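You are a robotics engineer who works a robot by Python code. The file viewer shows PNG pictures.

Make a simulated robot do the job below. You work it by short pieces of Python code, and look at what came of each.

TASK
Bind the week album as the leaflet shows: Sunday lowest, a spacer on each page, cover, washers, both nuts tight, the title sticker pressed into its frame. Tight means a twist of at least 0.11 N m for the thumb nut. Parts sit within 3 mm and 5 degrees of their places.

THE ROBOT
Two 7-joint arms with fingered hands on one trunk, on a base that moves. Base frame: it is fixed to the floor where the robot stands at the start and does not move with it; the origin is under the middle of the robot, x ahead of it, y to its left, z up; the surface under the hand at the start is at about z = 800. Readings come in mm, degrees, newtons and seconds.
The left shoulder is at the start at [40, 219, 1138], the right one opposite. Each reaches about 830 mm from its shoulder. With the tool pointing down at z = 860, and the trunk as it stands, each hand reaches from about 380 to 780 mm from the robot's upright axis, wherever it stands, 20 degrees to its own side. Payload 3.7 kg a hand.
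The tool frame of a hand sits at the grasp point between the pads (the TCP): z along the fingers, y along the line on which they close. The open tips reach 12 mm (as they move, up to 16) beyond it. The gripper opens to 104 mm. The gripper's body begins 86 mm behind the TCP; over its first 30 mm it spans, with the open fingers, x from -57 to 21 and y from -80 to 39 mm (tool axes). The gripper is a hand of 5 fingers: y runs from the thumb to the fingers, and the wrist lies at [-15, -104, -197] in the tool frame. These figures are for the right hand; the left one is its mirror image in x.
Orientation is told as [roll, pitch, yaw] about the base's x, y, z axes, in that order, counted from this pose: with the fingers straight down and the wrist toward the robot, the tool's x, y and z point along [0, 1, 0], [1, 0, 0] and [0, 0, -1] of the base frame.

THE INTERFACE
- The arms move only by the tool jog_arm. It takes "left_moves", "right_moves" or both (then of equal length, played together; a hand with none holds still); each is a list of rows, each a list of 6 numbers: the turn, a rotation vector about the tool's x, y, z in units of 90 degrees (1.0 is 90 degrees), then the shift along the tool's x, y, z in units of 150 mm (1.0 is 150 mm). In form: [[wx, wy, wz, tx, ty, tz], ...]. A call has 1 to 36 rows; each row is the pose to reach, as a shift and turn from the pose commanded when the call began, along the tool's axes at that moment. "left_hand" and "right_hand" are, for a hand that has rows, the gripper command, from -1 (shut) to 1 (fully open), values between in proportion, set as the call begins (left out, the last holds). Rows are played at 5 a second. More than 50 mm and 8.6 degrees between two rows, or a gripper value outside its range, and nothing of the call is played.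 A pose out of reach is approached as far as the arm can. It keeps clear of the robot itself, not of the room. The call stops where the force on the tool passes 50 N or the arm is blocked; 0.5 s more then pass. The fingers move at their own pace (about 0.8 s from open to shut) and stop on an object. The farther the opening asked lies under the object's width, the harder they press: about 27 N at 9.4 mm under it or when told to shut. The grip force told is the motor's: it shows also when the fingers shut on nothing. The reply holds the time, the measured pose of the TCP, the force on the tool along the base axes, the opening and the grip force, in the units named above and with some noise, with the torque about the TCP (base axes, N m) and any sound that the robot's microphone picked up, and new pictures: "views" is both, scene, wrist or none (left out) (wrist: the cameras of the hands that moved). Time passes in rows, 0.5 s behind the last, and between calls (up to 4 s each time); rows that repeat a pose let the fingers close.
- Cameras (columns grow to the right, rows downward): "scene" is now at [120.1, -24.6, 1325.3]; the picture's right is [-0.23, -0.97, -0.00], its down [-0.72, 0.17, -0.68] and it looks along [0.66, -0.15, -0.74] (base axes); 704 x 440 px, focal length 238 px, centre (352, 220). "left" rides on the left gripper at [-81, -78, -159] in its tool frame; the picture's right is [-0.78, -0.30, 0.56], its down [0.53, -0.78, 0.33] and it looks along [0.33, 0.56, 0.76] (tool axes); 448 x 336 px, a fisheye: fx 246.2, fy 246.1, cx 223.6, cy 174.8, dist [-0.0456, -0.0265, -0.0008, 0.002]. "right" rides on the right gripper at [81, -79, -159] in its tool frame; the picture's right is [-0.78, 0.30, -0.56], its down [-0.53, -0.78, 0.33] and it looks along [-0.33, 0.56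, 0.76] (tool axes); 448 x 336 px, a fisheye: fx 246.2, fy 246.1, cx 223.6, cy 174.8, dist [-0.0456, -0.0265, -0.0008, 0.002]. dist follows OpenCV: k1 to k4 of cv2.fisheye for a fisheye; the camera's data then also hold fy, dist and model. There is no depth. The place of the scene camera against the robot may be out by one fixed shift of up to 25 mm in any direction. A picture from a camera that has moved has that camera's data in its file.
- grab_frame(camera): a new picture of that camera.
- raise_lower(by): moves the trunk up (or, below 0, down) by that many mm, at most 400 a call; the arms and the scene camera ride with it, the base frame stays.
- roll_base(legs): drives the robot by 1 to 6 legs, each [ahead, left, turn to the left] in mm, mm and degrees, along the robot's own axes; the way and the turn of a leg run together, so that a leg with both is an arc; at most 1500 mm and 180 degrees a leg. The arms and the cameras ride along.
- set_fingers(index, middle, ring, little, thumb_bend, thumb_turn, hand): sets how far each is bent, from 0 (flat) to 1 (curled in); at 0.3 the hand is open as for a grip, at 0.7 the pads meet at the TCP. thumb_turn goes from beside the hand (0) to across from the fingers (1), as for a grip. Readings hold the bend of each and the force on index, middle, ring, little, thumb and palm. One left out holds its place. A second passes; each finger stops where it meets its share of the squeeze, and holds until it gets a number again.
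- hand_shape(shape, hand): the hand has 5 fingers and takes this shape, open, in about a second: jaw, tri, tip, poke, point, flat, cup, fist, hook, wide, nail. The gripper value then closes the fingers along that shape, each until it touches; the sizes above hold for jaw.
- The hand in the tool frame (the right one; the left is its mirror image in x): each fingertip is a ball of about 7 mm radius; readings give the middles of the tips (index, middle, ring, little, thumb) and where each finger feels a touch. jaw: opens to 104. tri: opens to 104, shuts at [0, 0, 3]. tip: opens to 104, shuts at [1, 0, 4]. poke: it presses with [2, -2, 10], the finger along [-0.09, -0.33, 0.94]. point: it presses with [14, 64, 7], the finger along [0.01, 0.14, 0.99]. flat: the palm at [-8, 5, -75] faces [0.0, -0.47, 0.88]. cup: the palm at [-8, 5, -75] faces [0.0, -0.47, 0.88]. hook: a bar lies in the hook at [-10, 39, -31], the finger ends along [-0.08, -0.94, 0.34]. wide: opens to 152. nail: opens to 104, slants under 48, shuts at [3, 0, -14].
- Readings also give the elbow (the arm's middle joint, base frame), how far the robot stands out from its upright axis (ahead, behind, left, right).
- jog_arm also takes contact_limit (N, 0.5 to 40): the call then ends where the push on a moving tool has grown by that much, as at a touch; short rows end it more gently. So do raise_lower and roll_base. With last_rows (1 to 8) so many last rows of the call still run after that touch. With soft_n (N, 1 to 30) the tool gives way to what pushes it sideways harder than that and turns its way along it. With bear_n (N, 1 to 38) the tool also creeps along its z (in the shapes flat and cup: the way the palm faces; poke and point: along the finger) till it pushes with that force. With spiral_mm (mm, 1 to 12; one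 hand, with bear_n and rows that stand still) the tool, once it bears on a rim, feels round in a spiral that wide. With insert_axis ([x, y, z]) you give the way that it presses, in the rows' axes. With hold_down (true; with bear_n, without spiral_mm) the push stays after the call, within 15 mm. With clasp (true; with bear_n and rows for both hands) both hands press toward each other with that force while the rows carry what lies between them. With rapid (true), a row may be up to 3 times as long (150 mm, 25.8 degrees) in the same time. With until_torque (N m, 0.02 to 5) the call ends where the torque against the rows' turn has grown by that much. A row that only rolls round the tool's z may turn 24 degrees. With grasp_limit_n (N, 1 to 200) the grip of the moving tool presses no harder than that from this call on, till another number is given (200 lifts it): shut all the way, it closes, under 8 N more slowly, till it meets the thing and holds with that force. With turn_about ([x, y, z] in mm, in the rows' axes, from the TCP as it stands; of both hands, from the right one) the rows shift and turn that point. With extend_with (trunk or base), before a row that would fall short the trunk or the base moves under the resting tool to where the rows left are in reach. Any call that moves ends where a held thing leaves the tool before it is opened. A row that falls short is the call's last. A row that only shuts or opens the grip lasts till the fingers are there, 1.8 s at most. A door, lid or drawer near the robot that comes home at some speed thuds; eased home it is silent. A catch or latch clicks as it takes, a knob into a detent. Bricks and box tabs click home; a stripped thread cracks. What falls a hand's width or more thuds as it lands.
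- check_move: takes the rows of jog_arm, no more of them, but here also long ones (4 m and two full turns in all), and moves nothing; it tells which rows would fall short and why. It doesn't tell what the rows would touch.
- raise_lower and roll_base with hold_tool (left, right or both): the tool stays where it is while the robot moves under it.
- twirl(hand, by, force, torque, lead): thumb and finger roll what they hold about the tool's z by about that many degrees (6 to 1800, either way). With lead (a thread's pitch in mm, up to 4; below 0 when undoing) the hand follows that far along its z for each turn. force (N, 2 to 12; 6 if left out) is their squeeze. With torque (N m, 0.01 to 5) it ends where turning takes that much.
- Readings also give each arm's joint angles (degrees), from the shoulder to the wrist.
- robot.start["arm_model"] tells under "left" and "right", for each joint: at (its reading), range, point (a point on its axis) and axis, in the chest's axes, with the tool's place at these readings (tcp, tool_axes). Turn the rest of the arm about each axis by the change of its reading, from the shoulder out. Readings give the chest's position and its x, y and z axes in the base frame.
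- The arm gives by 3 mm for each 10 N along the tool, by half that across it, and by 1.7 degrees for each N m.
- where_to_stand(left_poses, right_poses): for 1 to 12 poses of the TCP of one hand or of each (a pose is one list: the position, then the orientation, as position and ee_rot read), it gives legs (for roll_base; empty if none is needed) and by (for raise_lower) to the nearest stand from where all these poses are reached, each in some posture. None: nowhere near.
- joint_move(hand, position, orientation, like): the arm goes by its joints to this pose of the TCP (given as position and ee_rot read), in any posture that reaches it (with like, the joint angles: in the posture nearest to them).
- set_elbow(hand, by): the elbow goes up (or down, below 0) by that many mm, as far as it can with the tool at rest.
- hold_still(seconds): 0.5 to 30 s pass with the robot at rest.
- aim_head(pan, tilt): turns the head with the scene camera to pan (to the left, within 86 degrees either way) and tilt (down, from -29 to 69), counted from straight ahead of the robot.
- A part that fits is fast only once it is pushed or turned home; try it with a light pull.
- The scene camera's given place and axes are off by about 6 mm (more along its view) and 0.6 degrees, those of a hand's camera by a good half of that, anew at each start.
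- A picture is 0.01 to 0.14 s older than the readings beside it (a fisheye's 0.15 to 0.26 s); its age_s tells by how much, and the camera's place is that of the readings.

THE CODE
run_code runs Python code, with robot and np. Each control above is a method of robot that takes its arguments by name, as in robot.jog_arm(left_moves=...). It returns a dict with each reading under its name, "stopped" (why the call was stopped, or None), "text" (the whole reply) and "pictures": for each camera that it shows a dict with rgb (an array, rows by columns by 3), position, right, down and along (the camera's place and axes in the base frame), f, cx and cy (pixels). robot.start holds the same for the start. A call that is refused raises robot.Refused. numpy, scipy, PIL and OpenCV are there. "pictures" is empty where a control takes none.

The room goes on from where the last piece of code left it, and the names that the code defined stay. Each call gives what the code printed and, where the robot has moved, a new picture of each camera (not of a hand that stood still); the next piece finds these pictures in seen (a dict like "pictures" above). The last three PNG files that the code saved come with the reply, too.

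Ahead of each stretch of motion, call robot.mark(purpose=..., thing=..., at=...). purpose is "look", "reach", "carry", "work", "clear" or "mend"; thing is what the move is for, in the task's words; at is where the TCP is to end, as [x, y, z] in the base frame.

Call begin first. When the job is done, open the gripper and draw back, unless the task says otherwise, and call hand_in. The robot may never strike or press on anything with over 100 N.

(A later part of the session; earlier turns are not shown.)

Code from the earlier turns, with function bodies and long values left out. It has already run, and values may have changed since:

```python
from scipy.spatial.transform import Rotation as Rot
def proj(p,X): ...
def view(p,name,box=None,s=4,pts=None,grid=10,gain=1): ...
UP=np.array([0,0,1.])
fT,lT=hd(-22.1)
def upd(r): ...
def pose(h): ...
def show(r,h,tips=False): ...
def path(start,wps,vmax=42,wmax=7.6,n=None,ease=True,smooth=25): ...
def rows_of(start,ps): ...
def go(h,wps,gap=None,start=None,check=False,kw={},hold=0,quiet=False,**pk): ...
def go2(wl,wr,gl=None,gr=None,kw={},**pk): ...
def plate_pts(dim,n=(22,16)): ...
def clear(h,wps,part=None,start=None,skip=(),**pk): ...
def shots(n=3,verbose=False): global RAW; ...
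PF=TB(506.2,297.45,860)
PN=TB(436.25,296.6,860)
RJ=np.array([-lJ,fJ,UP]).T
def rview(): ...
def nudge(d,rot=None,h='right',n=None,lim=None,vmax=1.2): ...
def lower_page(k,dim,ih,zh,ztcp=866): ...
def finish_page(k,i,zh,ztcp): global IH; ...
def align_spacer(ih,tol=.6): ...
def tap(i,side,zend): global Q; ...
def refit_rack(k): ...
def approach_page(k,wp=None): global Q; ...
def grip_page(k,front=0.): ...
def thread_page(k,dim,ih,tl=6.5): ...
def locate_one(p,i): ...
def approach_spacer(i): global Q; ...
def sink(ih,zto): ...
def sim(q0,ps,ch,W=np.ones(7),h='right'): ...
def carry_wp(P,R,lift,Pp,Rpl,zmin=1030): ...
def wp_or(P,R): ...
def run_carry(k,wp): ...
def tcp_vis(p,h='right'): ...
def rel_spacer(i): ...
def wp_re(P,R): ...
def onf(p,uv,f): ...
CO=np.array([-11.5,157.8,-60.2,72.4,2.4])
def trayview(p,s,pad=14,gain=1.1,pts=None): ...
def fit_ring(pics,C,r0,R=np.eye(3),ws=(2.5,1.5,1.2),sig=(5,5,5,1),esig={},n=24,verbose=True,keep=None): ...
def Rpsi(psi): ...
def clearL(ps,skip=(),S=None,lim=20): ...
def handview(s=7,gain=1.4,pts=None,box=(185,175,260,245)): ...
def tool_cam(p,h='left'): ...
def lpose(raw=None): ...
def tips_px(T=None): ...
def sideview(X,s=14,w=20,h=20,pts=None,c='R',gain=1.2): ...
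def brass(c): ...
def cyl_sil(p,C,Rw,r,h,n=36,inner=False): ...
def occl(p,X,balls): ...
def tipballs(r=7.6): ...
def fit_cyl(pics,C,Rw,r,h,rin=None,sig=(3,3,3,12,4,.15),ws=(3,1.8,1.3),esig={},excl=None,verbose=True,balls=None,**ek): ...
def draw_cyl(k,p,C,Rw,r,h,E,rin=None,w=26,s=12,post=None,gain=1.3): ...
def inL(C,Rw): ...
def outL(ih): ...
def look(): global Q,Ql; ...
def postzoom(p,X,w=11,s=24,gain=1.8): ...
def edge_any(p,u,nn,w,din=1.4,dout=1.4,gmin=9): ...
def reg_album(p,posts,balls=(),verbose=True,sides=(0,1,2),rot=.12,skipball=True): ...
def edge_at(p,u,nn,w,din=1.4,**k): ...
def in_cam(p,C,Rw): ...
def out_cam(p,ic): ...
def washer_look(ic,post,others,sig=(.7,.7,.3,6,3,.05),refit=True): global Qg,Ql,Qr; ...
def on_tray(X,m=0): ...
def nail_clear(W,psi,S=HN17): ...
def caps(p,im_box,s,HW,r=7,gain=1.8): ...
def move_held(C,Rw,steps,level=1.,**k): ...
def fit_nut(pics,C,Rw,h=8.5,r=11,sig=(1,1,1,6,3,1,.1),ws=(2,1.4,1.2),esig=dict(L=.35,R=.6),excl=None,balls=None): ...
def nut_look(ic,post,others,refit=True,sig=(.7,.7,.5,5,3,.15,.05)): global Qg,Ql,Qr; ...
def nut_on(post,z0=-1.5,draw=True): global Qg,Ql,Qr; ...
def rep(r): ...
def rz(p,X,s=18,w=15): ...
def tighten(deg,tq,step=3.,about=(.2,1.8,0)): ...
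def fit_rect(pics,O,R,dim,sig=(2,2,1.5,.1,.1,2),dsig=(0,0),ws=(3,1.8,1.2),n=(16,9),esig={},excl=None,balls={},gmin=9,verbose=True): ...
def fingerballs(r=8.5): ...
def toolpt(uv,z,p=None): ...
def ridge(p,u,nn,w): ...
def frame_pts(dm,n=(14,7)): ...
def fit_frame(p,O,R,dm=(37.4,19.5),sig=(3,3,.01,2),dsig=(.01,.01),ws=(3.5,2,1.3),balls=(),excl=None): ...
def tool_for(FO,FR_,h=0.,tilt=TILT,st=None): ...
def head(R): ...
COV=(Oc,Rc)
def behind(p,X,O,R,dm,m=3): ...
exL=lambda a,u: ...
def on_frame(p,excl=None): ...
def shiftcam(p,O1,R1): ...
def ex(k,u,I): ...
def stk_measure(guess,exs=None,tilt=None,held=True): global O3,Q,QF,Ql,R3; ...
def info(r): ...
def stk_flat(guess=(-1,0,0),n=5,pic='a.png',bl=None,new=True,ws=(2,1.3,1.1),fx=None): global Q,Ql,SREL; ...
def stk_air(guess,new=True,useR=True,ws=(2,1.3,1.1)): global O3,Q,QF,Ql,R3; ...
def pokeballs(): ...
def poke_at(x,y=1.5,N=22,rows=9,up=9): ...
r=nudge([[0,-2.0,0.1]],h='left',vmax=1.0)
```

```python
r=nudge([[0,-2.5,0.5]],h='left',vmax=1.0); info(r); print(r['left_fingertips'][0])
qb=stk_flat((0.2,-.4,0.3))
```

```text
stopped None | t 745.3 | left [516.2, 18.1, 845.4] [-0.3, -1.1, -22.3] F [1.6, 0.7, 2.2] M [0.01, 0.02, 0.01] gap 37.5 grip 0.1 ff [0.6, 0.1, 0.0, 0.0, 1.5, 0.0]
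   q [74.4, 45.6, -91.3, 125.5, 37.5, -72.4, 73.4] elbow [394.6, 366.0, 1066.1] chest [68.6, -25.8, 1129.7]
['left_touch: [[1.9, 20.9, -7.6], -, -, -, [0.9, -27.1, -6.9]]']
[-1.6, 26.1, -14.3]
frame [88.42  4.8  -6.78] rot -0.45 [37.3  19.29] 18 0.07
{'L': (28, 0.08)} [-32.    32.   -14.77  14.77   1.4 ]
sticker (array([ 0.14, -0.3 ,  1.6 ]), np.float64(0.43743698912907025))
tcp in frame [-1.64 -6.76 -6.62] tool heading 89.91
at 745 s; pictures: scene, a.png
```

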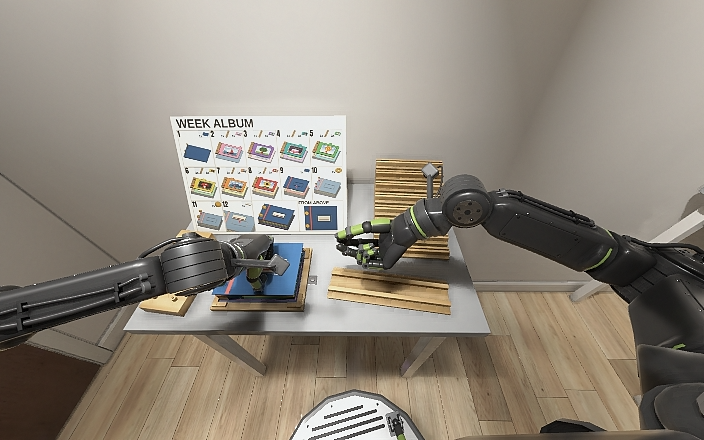

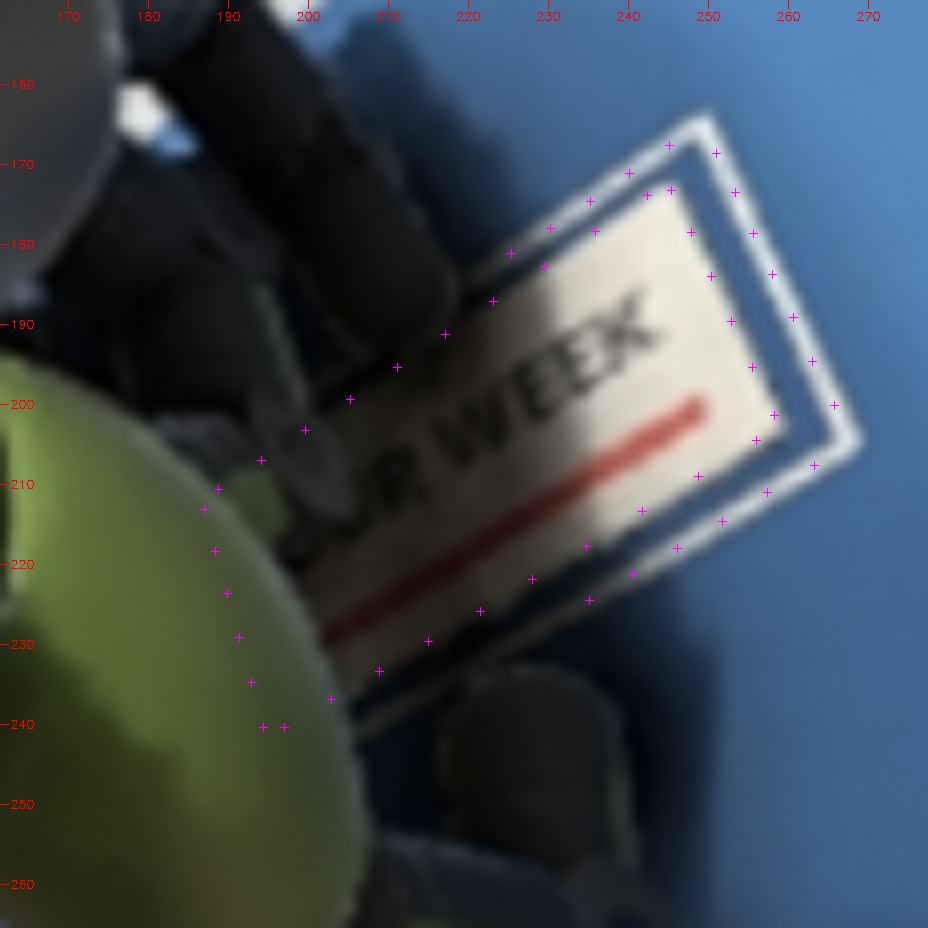

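```python
r=nudge([[0,-1.4,0.0]],h='left',vmax=.8); info(r); print(r['left_fingertips'][0])
qb=stk_flat((0.2,-.4,0.3))
```

```text
stopped None | t 745.8 | left [514.6, 17.8, 846.1] [-0.3, -1.1, -22.3] F [1.4, -0.3, 0.7] M [-0.01, 0.03, -0.02] gap 37.9 grip 0.1 ff [0.8, 0.1, 0.1, 0.0, 0.9, 0.0]
   q [74.4, 45.7, -91.3, 125.7, 37.4, -72.5, 73.5] elbow [394.6, 366.0, 1066.1] chest [68.6, -25.8, 1129.7]
['left_touch: [[1.6, 22.2, -8.0], -, -, -, [0.4, -27.9, -6.6]]']
[-1.6, 26.1, -14.3]
frame [88.49  4.75 -6.78] rot -0.69 [37.3  19.29] 18 0.06
{'L': (28, 0.09)} [-32.    32.   -14.78  14.78   1.4 ]
sticker (array([ 0.16, -0.28,  1.6 ]), np.float64(0.351763762659998))
tcp in frame [-1.18 -6.89 -6.75] tool heading 89.82
at 746 s; pictures: scene, a.png
```

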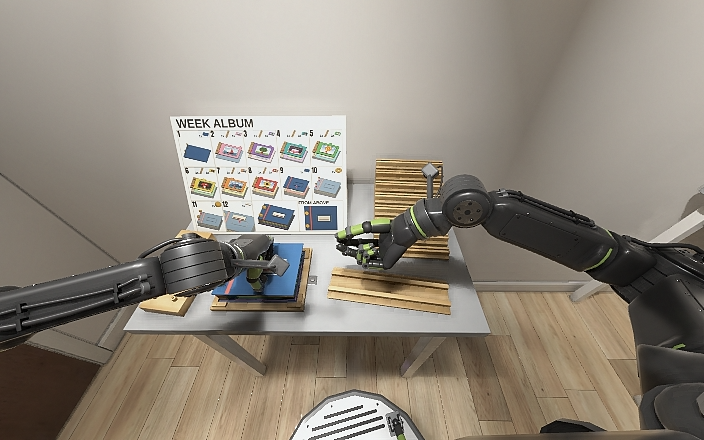

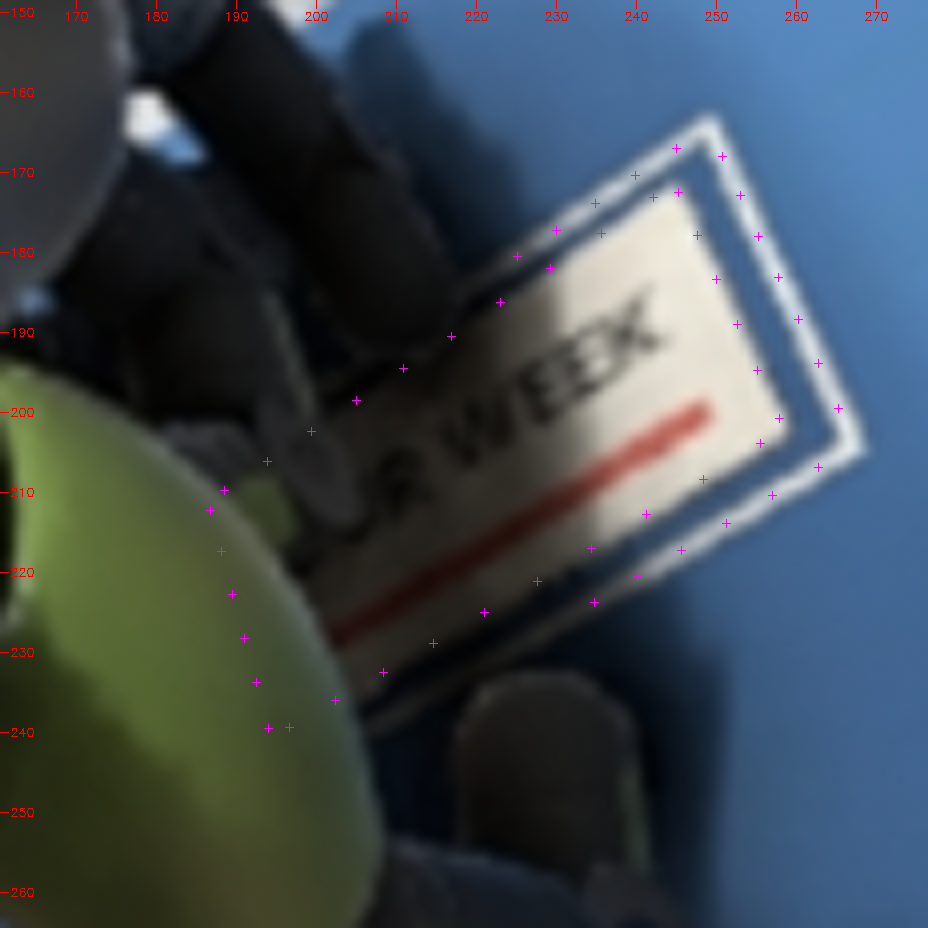

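```python
P,R=pose('left')
Pend=P+UP*115-fT*70+lT*95
robot.mark(purpose='clear',thing='title sticker',at=[float(x) for x in Pend])
far=RJ[:,1]
ps=[(P+far*2.5,R),(P+far*5+UP*1,R),(P+far*5.5+UP*6,R),(P+far*5+UP*20,R),(P+far*2+UP*40+lT*3,R)]
r=upd(robot.jog_arm(left_moves=rows_of((P,R),ps))); show(r,'left')
qb=stk_flat((0.2,-.3,0.3))
Pr,Rr=pose('right'); wr=[(Pr-fT*45-lT*35+UP*25,Rr)]
clear('right',wr); go('right',wr,check=True)
Pl,Rl=pose('left'); wl=[(Pl+UP*30+lT*15-fT*12,Rl),(Pend,Rl)]
print(clearL(path((Pl,Rl),wl),lim=90)); go('left',wl,check=True)
```

```text
stopped None | t 747.3 | left [516.6, 19.8, 885.2] [-0.3, -1.1, -22.2] F [-0.7, -0.7, 0.2] M [-0.01, -0.02, -0.01] gap 37.0 grip 0.0 ff [0.0, 0.0, 0.1, 0.0, 0.1, 0.0]
   q [78.5, 46.8, -87.7, 127.4, 44.2, -75.3, 71.2] elbow [396.4, 371.8, 1085.9] chest [68.4, -25.6, 1129.7]
frame [88.58  4.94 -6.78] rot -0.78 [37.32 19.33] 33 0.08
{'L': (40, 0.05)} [-32.01  32.01 -14.84  14.84   1.4 ]
sticker (array([ 0.3 , -0.37,  1.6 ]), np.float64(0.33876791781410565))
tcp in frame [-4.6  -6.35 32.52] tool heading 89.97
4 rows; clearance (mm,row,point): {}
4 every row is in reach
right fingertips at the last pose, as now bent (base frame): [[414.0, -158.0, 964.0], [397.0, -152.0, 965.0], [360.0, -200.0, 986.0], [347.0, -201.0, 988.0], [405.0, -154.0, 987.0]]
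{'jig': (85.0, 0, 0), 'album': (52.5, 0, 0), 'PF': (79.3, 0, 11), 'PN': (78.4, 0, 10)}
6 every row is in reach
left fingertips at the last pose, as now bent (base frame): [[509.0, 121.0, 975.0], [484.0, 143.0, 1008.0], [487.0, 159.0, 1016.0], [490.0, 170.0, 1023.0], [460.0, 141.0, 975.0]]
at 747 s; pictures: scene, left, a.png
```

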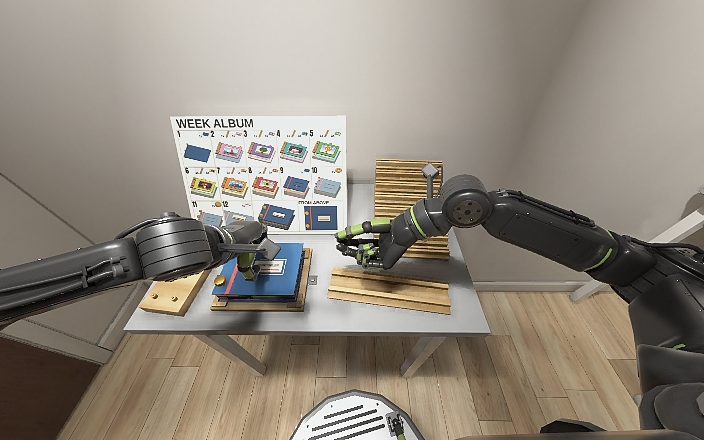

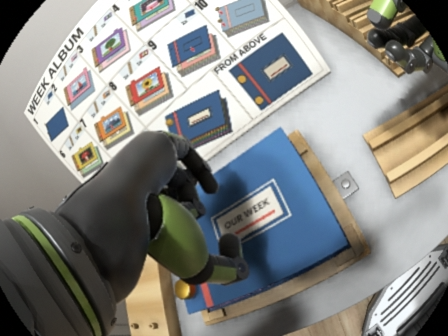

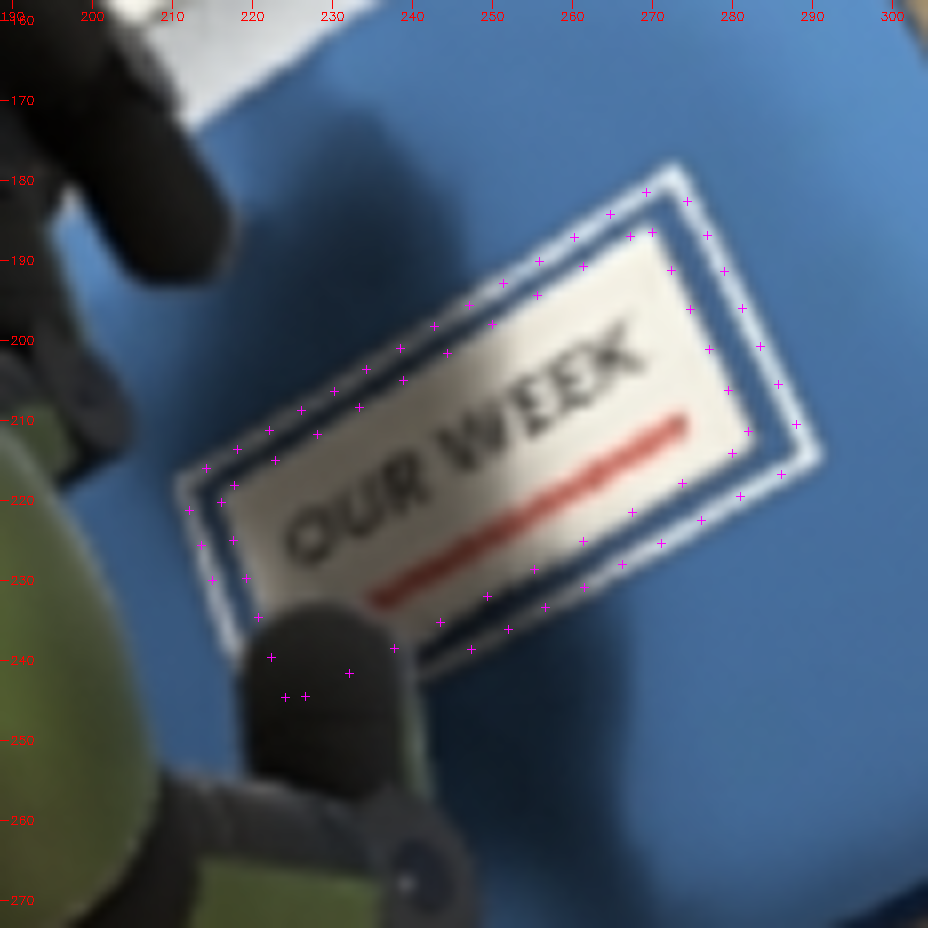

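```python
r=go2(wl,wr,gl=104,gr=104,vmax=30)
Q=shots(5); Ql=Q['L']
view(Q['S'],'a.png',(195,225,325,320),8)
view(Q['R'],'b.png',None,2,grid=50)
view(Ql,'c.png',None,2,grid=50)
```

```text
stopped None | t 749.3 | left [485.2, 132.3, 961.6] [-0.3, -1.4, -22.4] F [-0.6, 0.7, -0.5] M [0.03, 0.01, -0.03] gap 91.0 grip 0.1 ff [0.0, 0.0, 0.1, 0.1, 0.0, 0.1]
   q [86.7, 72.5, -79.9, 138.8, 63.7, -72.0, 55.9] elbow [295.2, 463.4, 1130.7] chest [68.9, -25.0, 1130.5]
stopped None | t 749.3 | right [404.0, -158.1, 975.9] [9.2, 86.2, -102.6] F [1.1, 0.5, 0.4] M [-0.01, 0.02, 0.03] gap 95.5 grip 0.0 ff [0.0, 0.0, 0.0, 0.0, 0.0, 0.1]
   q [42.2, 68.8, -45.9, 138.0, 91.6, -52.8, 161.6] elbow [131.8, -547.7, 1048.7] chest [68.9, -25.0, 1130.5]
   tips [[8.8, 57.9, 2.7], [-8.9, 58.5, 3.8], [-25.4, -7.1, -55.3], [-37.1, -9.0, -61.9], [-0.3, -59.3, 0.7]] bend [0.31, 0.3, 0.95, 0.96, 0.35, 0.97]
at 750 s; pictures: scene, right, left, a.png, b.png, c.png
```

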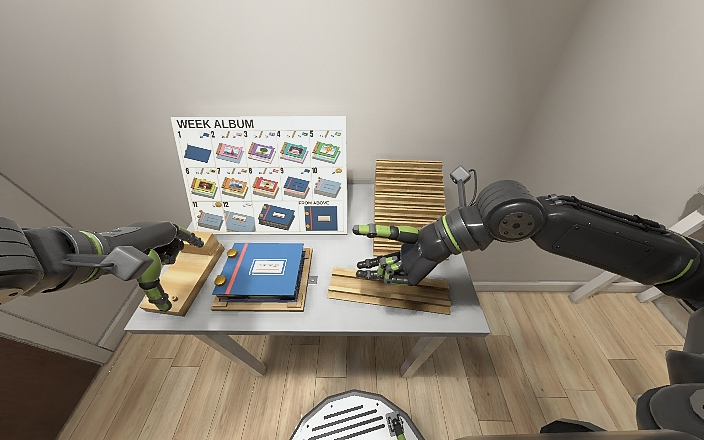

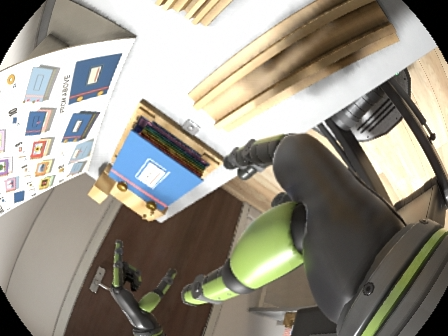

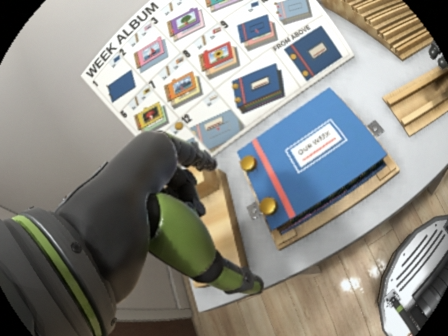

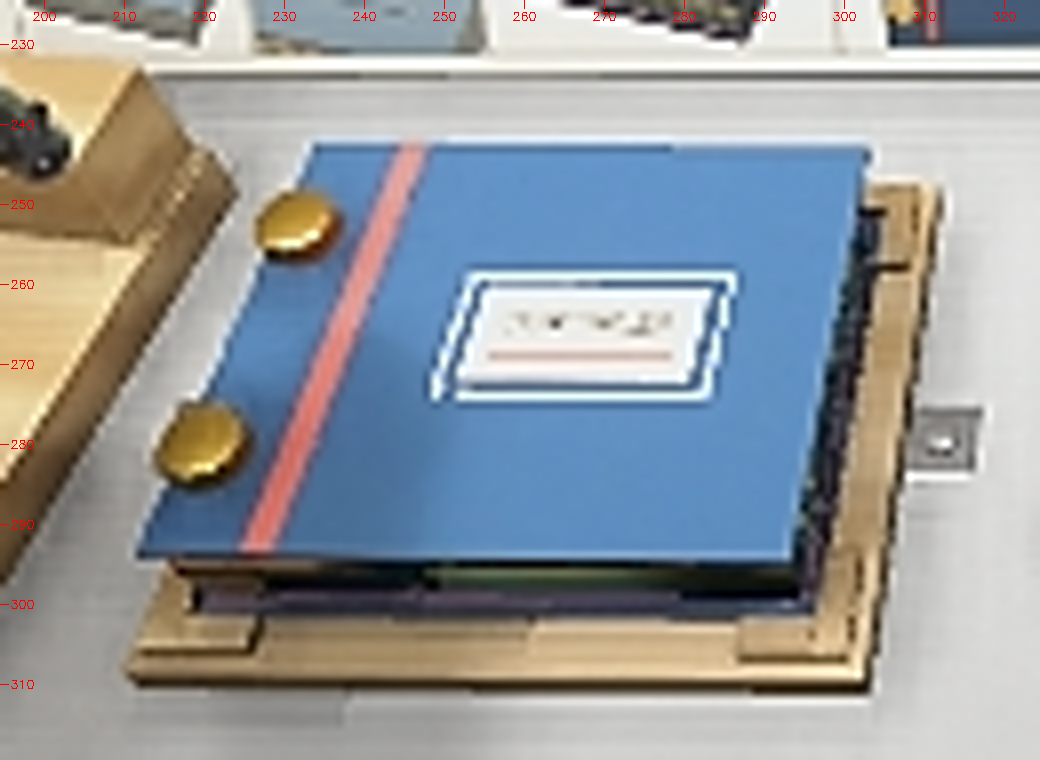

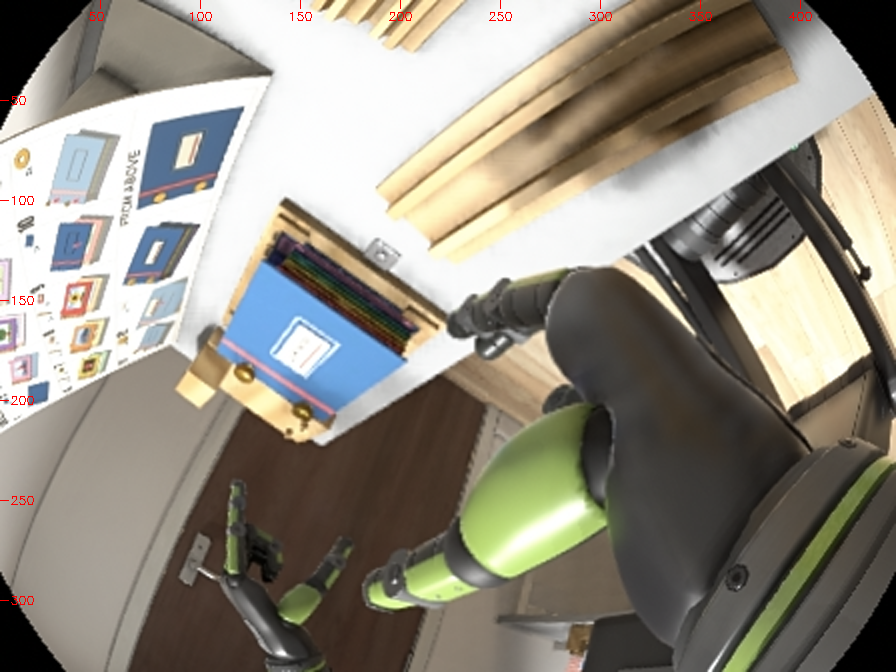

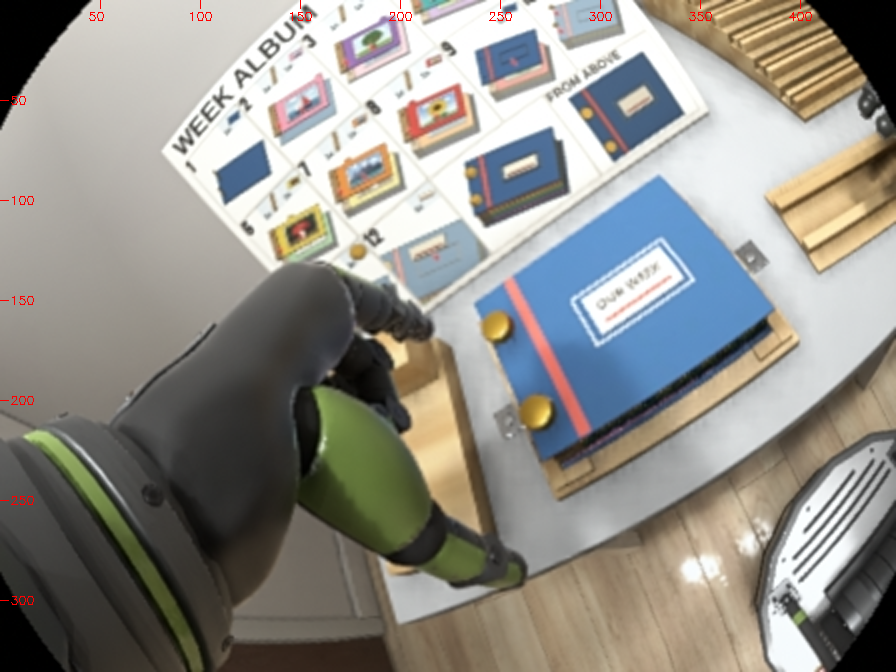

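```python
O4,R4,dm,E=fit_rect(Q,COV[0],COV[1],CO,sig=(2,2,2,1,1,1),ws=(2.5,1.6,1.2))
print('cover',RJ.T@(O4-COV[0]),Rot.from_matrix(RJ.T@R4).as_rotvec(degrees=True))
X=plate_pts(CO,(10,8))[0]@R4.T+O4
N=np.array([[p[0]+11*np.cos(t),p[1]+11*np.sin(t),865.7] for p in (PF,PN) for t in np.linspace(0,6.28,9)[:-1]])
view(Q['L'],'a.png',(225,80,410,255),5,pts=proj(Q['L'],np.r_[X,N]))
view(Q['R'],'b.png',(100,95,230,225),7,gain=1.3,pts=proj(Q['R'],N))
```

```text
{'R': (48, 0.16), 'L': (49, 0.17), 'S': (49, 0.19)} [-11.5 157.8 -60.2  72.4   2.4]
cover [-0.51 -0.27 -0.92] [-0.07 -0.27 -0.8 ]
at 750 s; pictures: a.png, b.png
```

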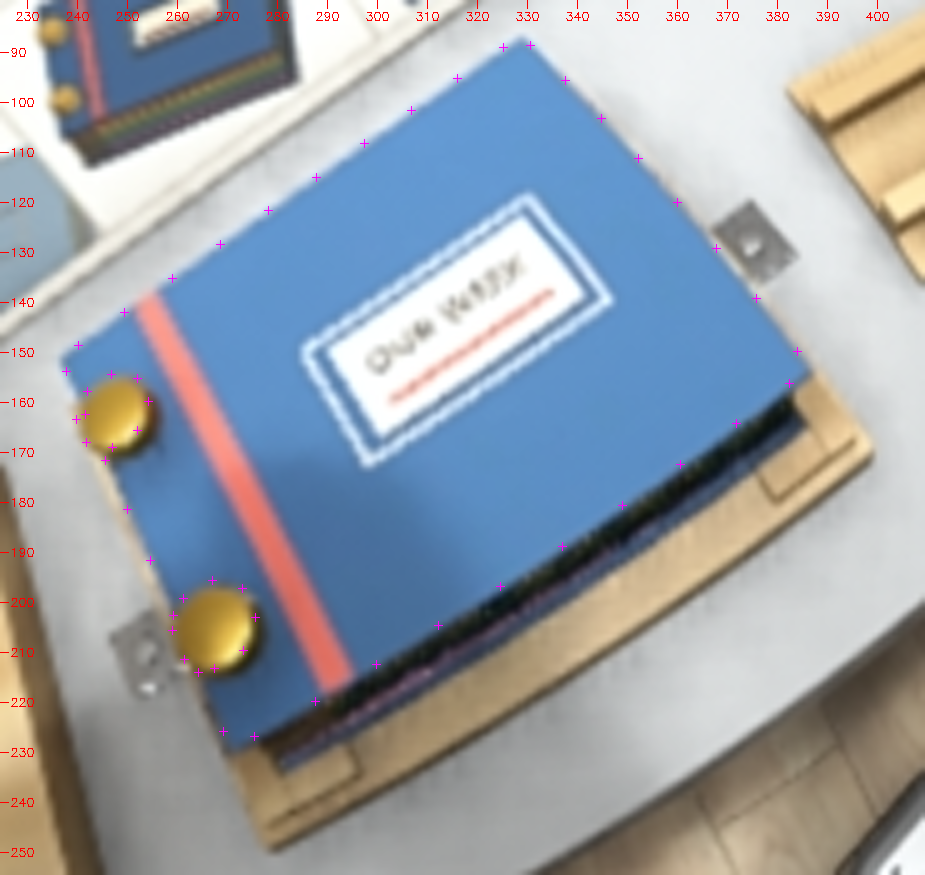

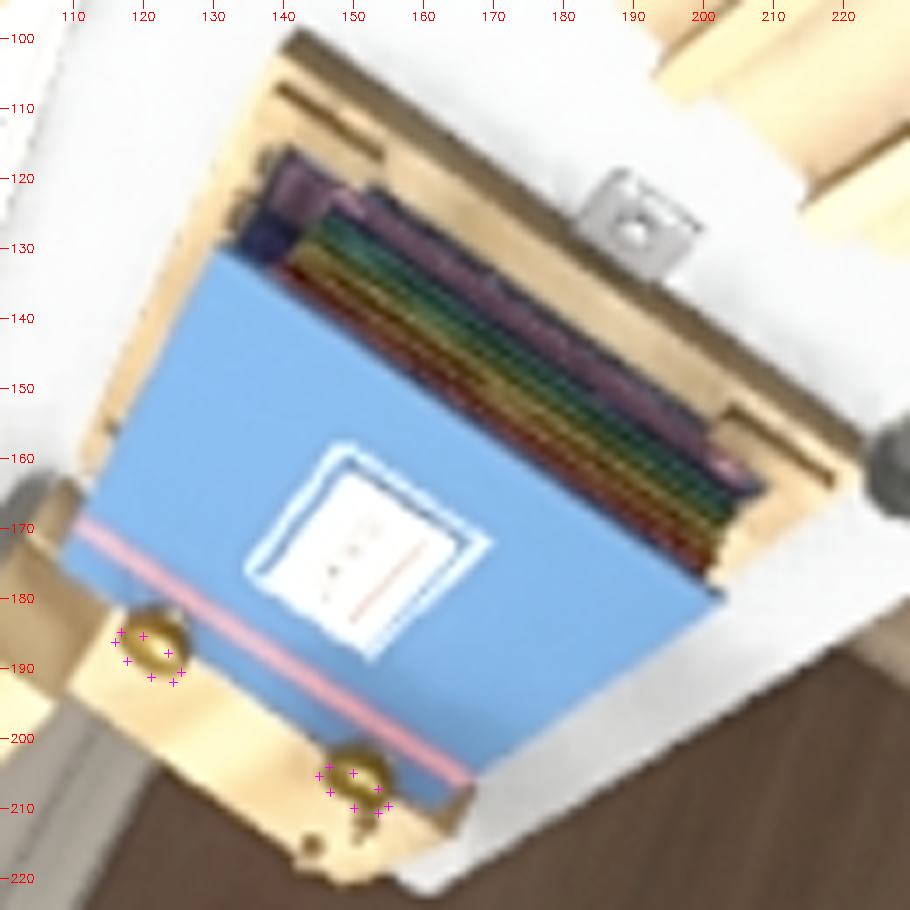

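Request:
hand_in()

```text
Handed in.
```

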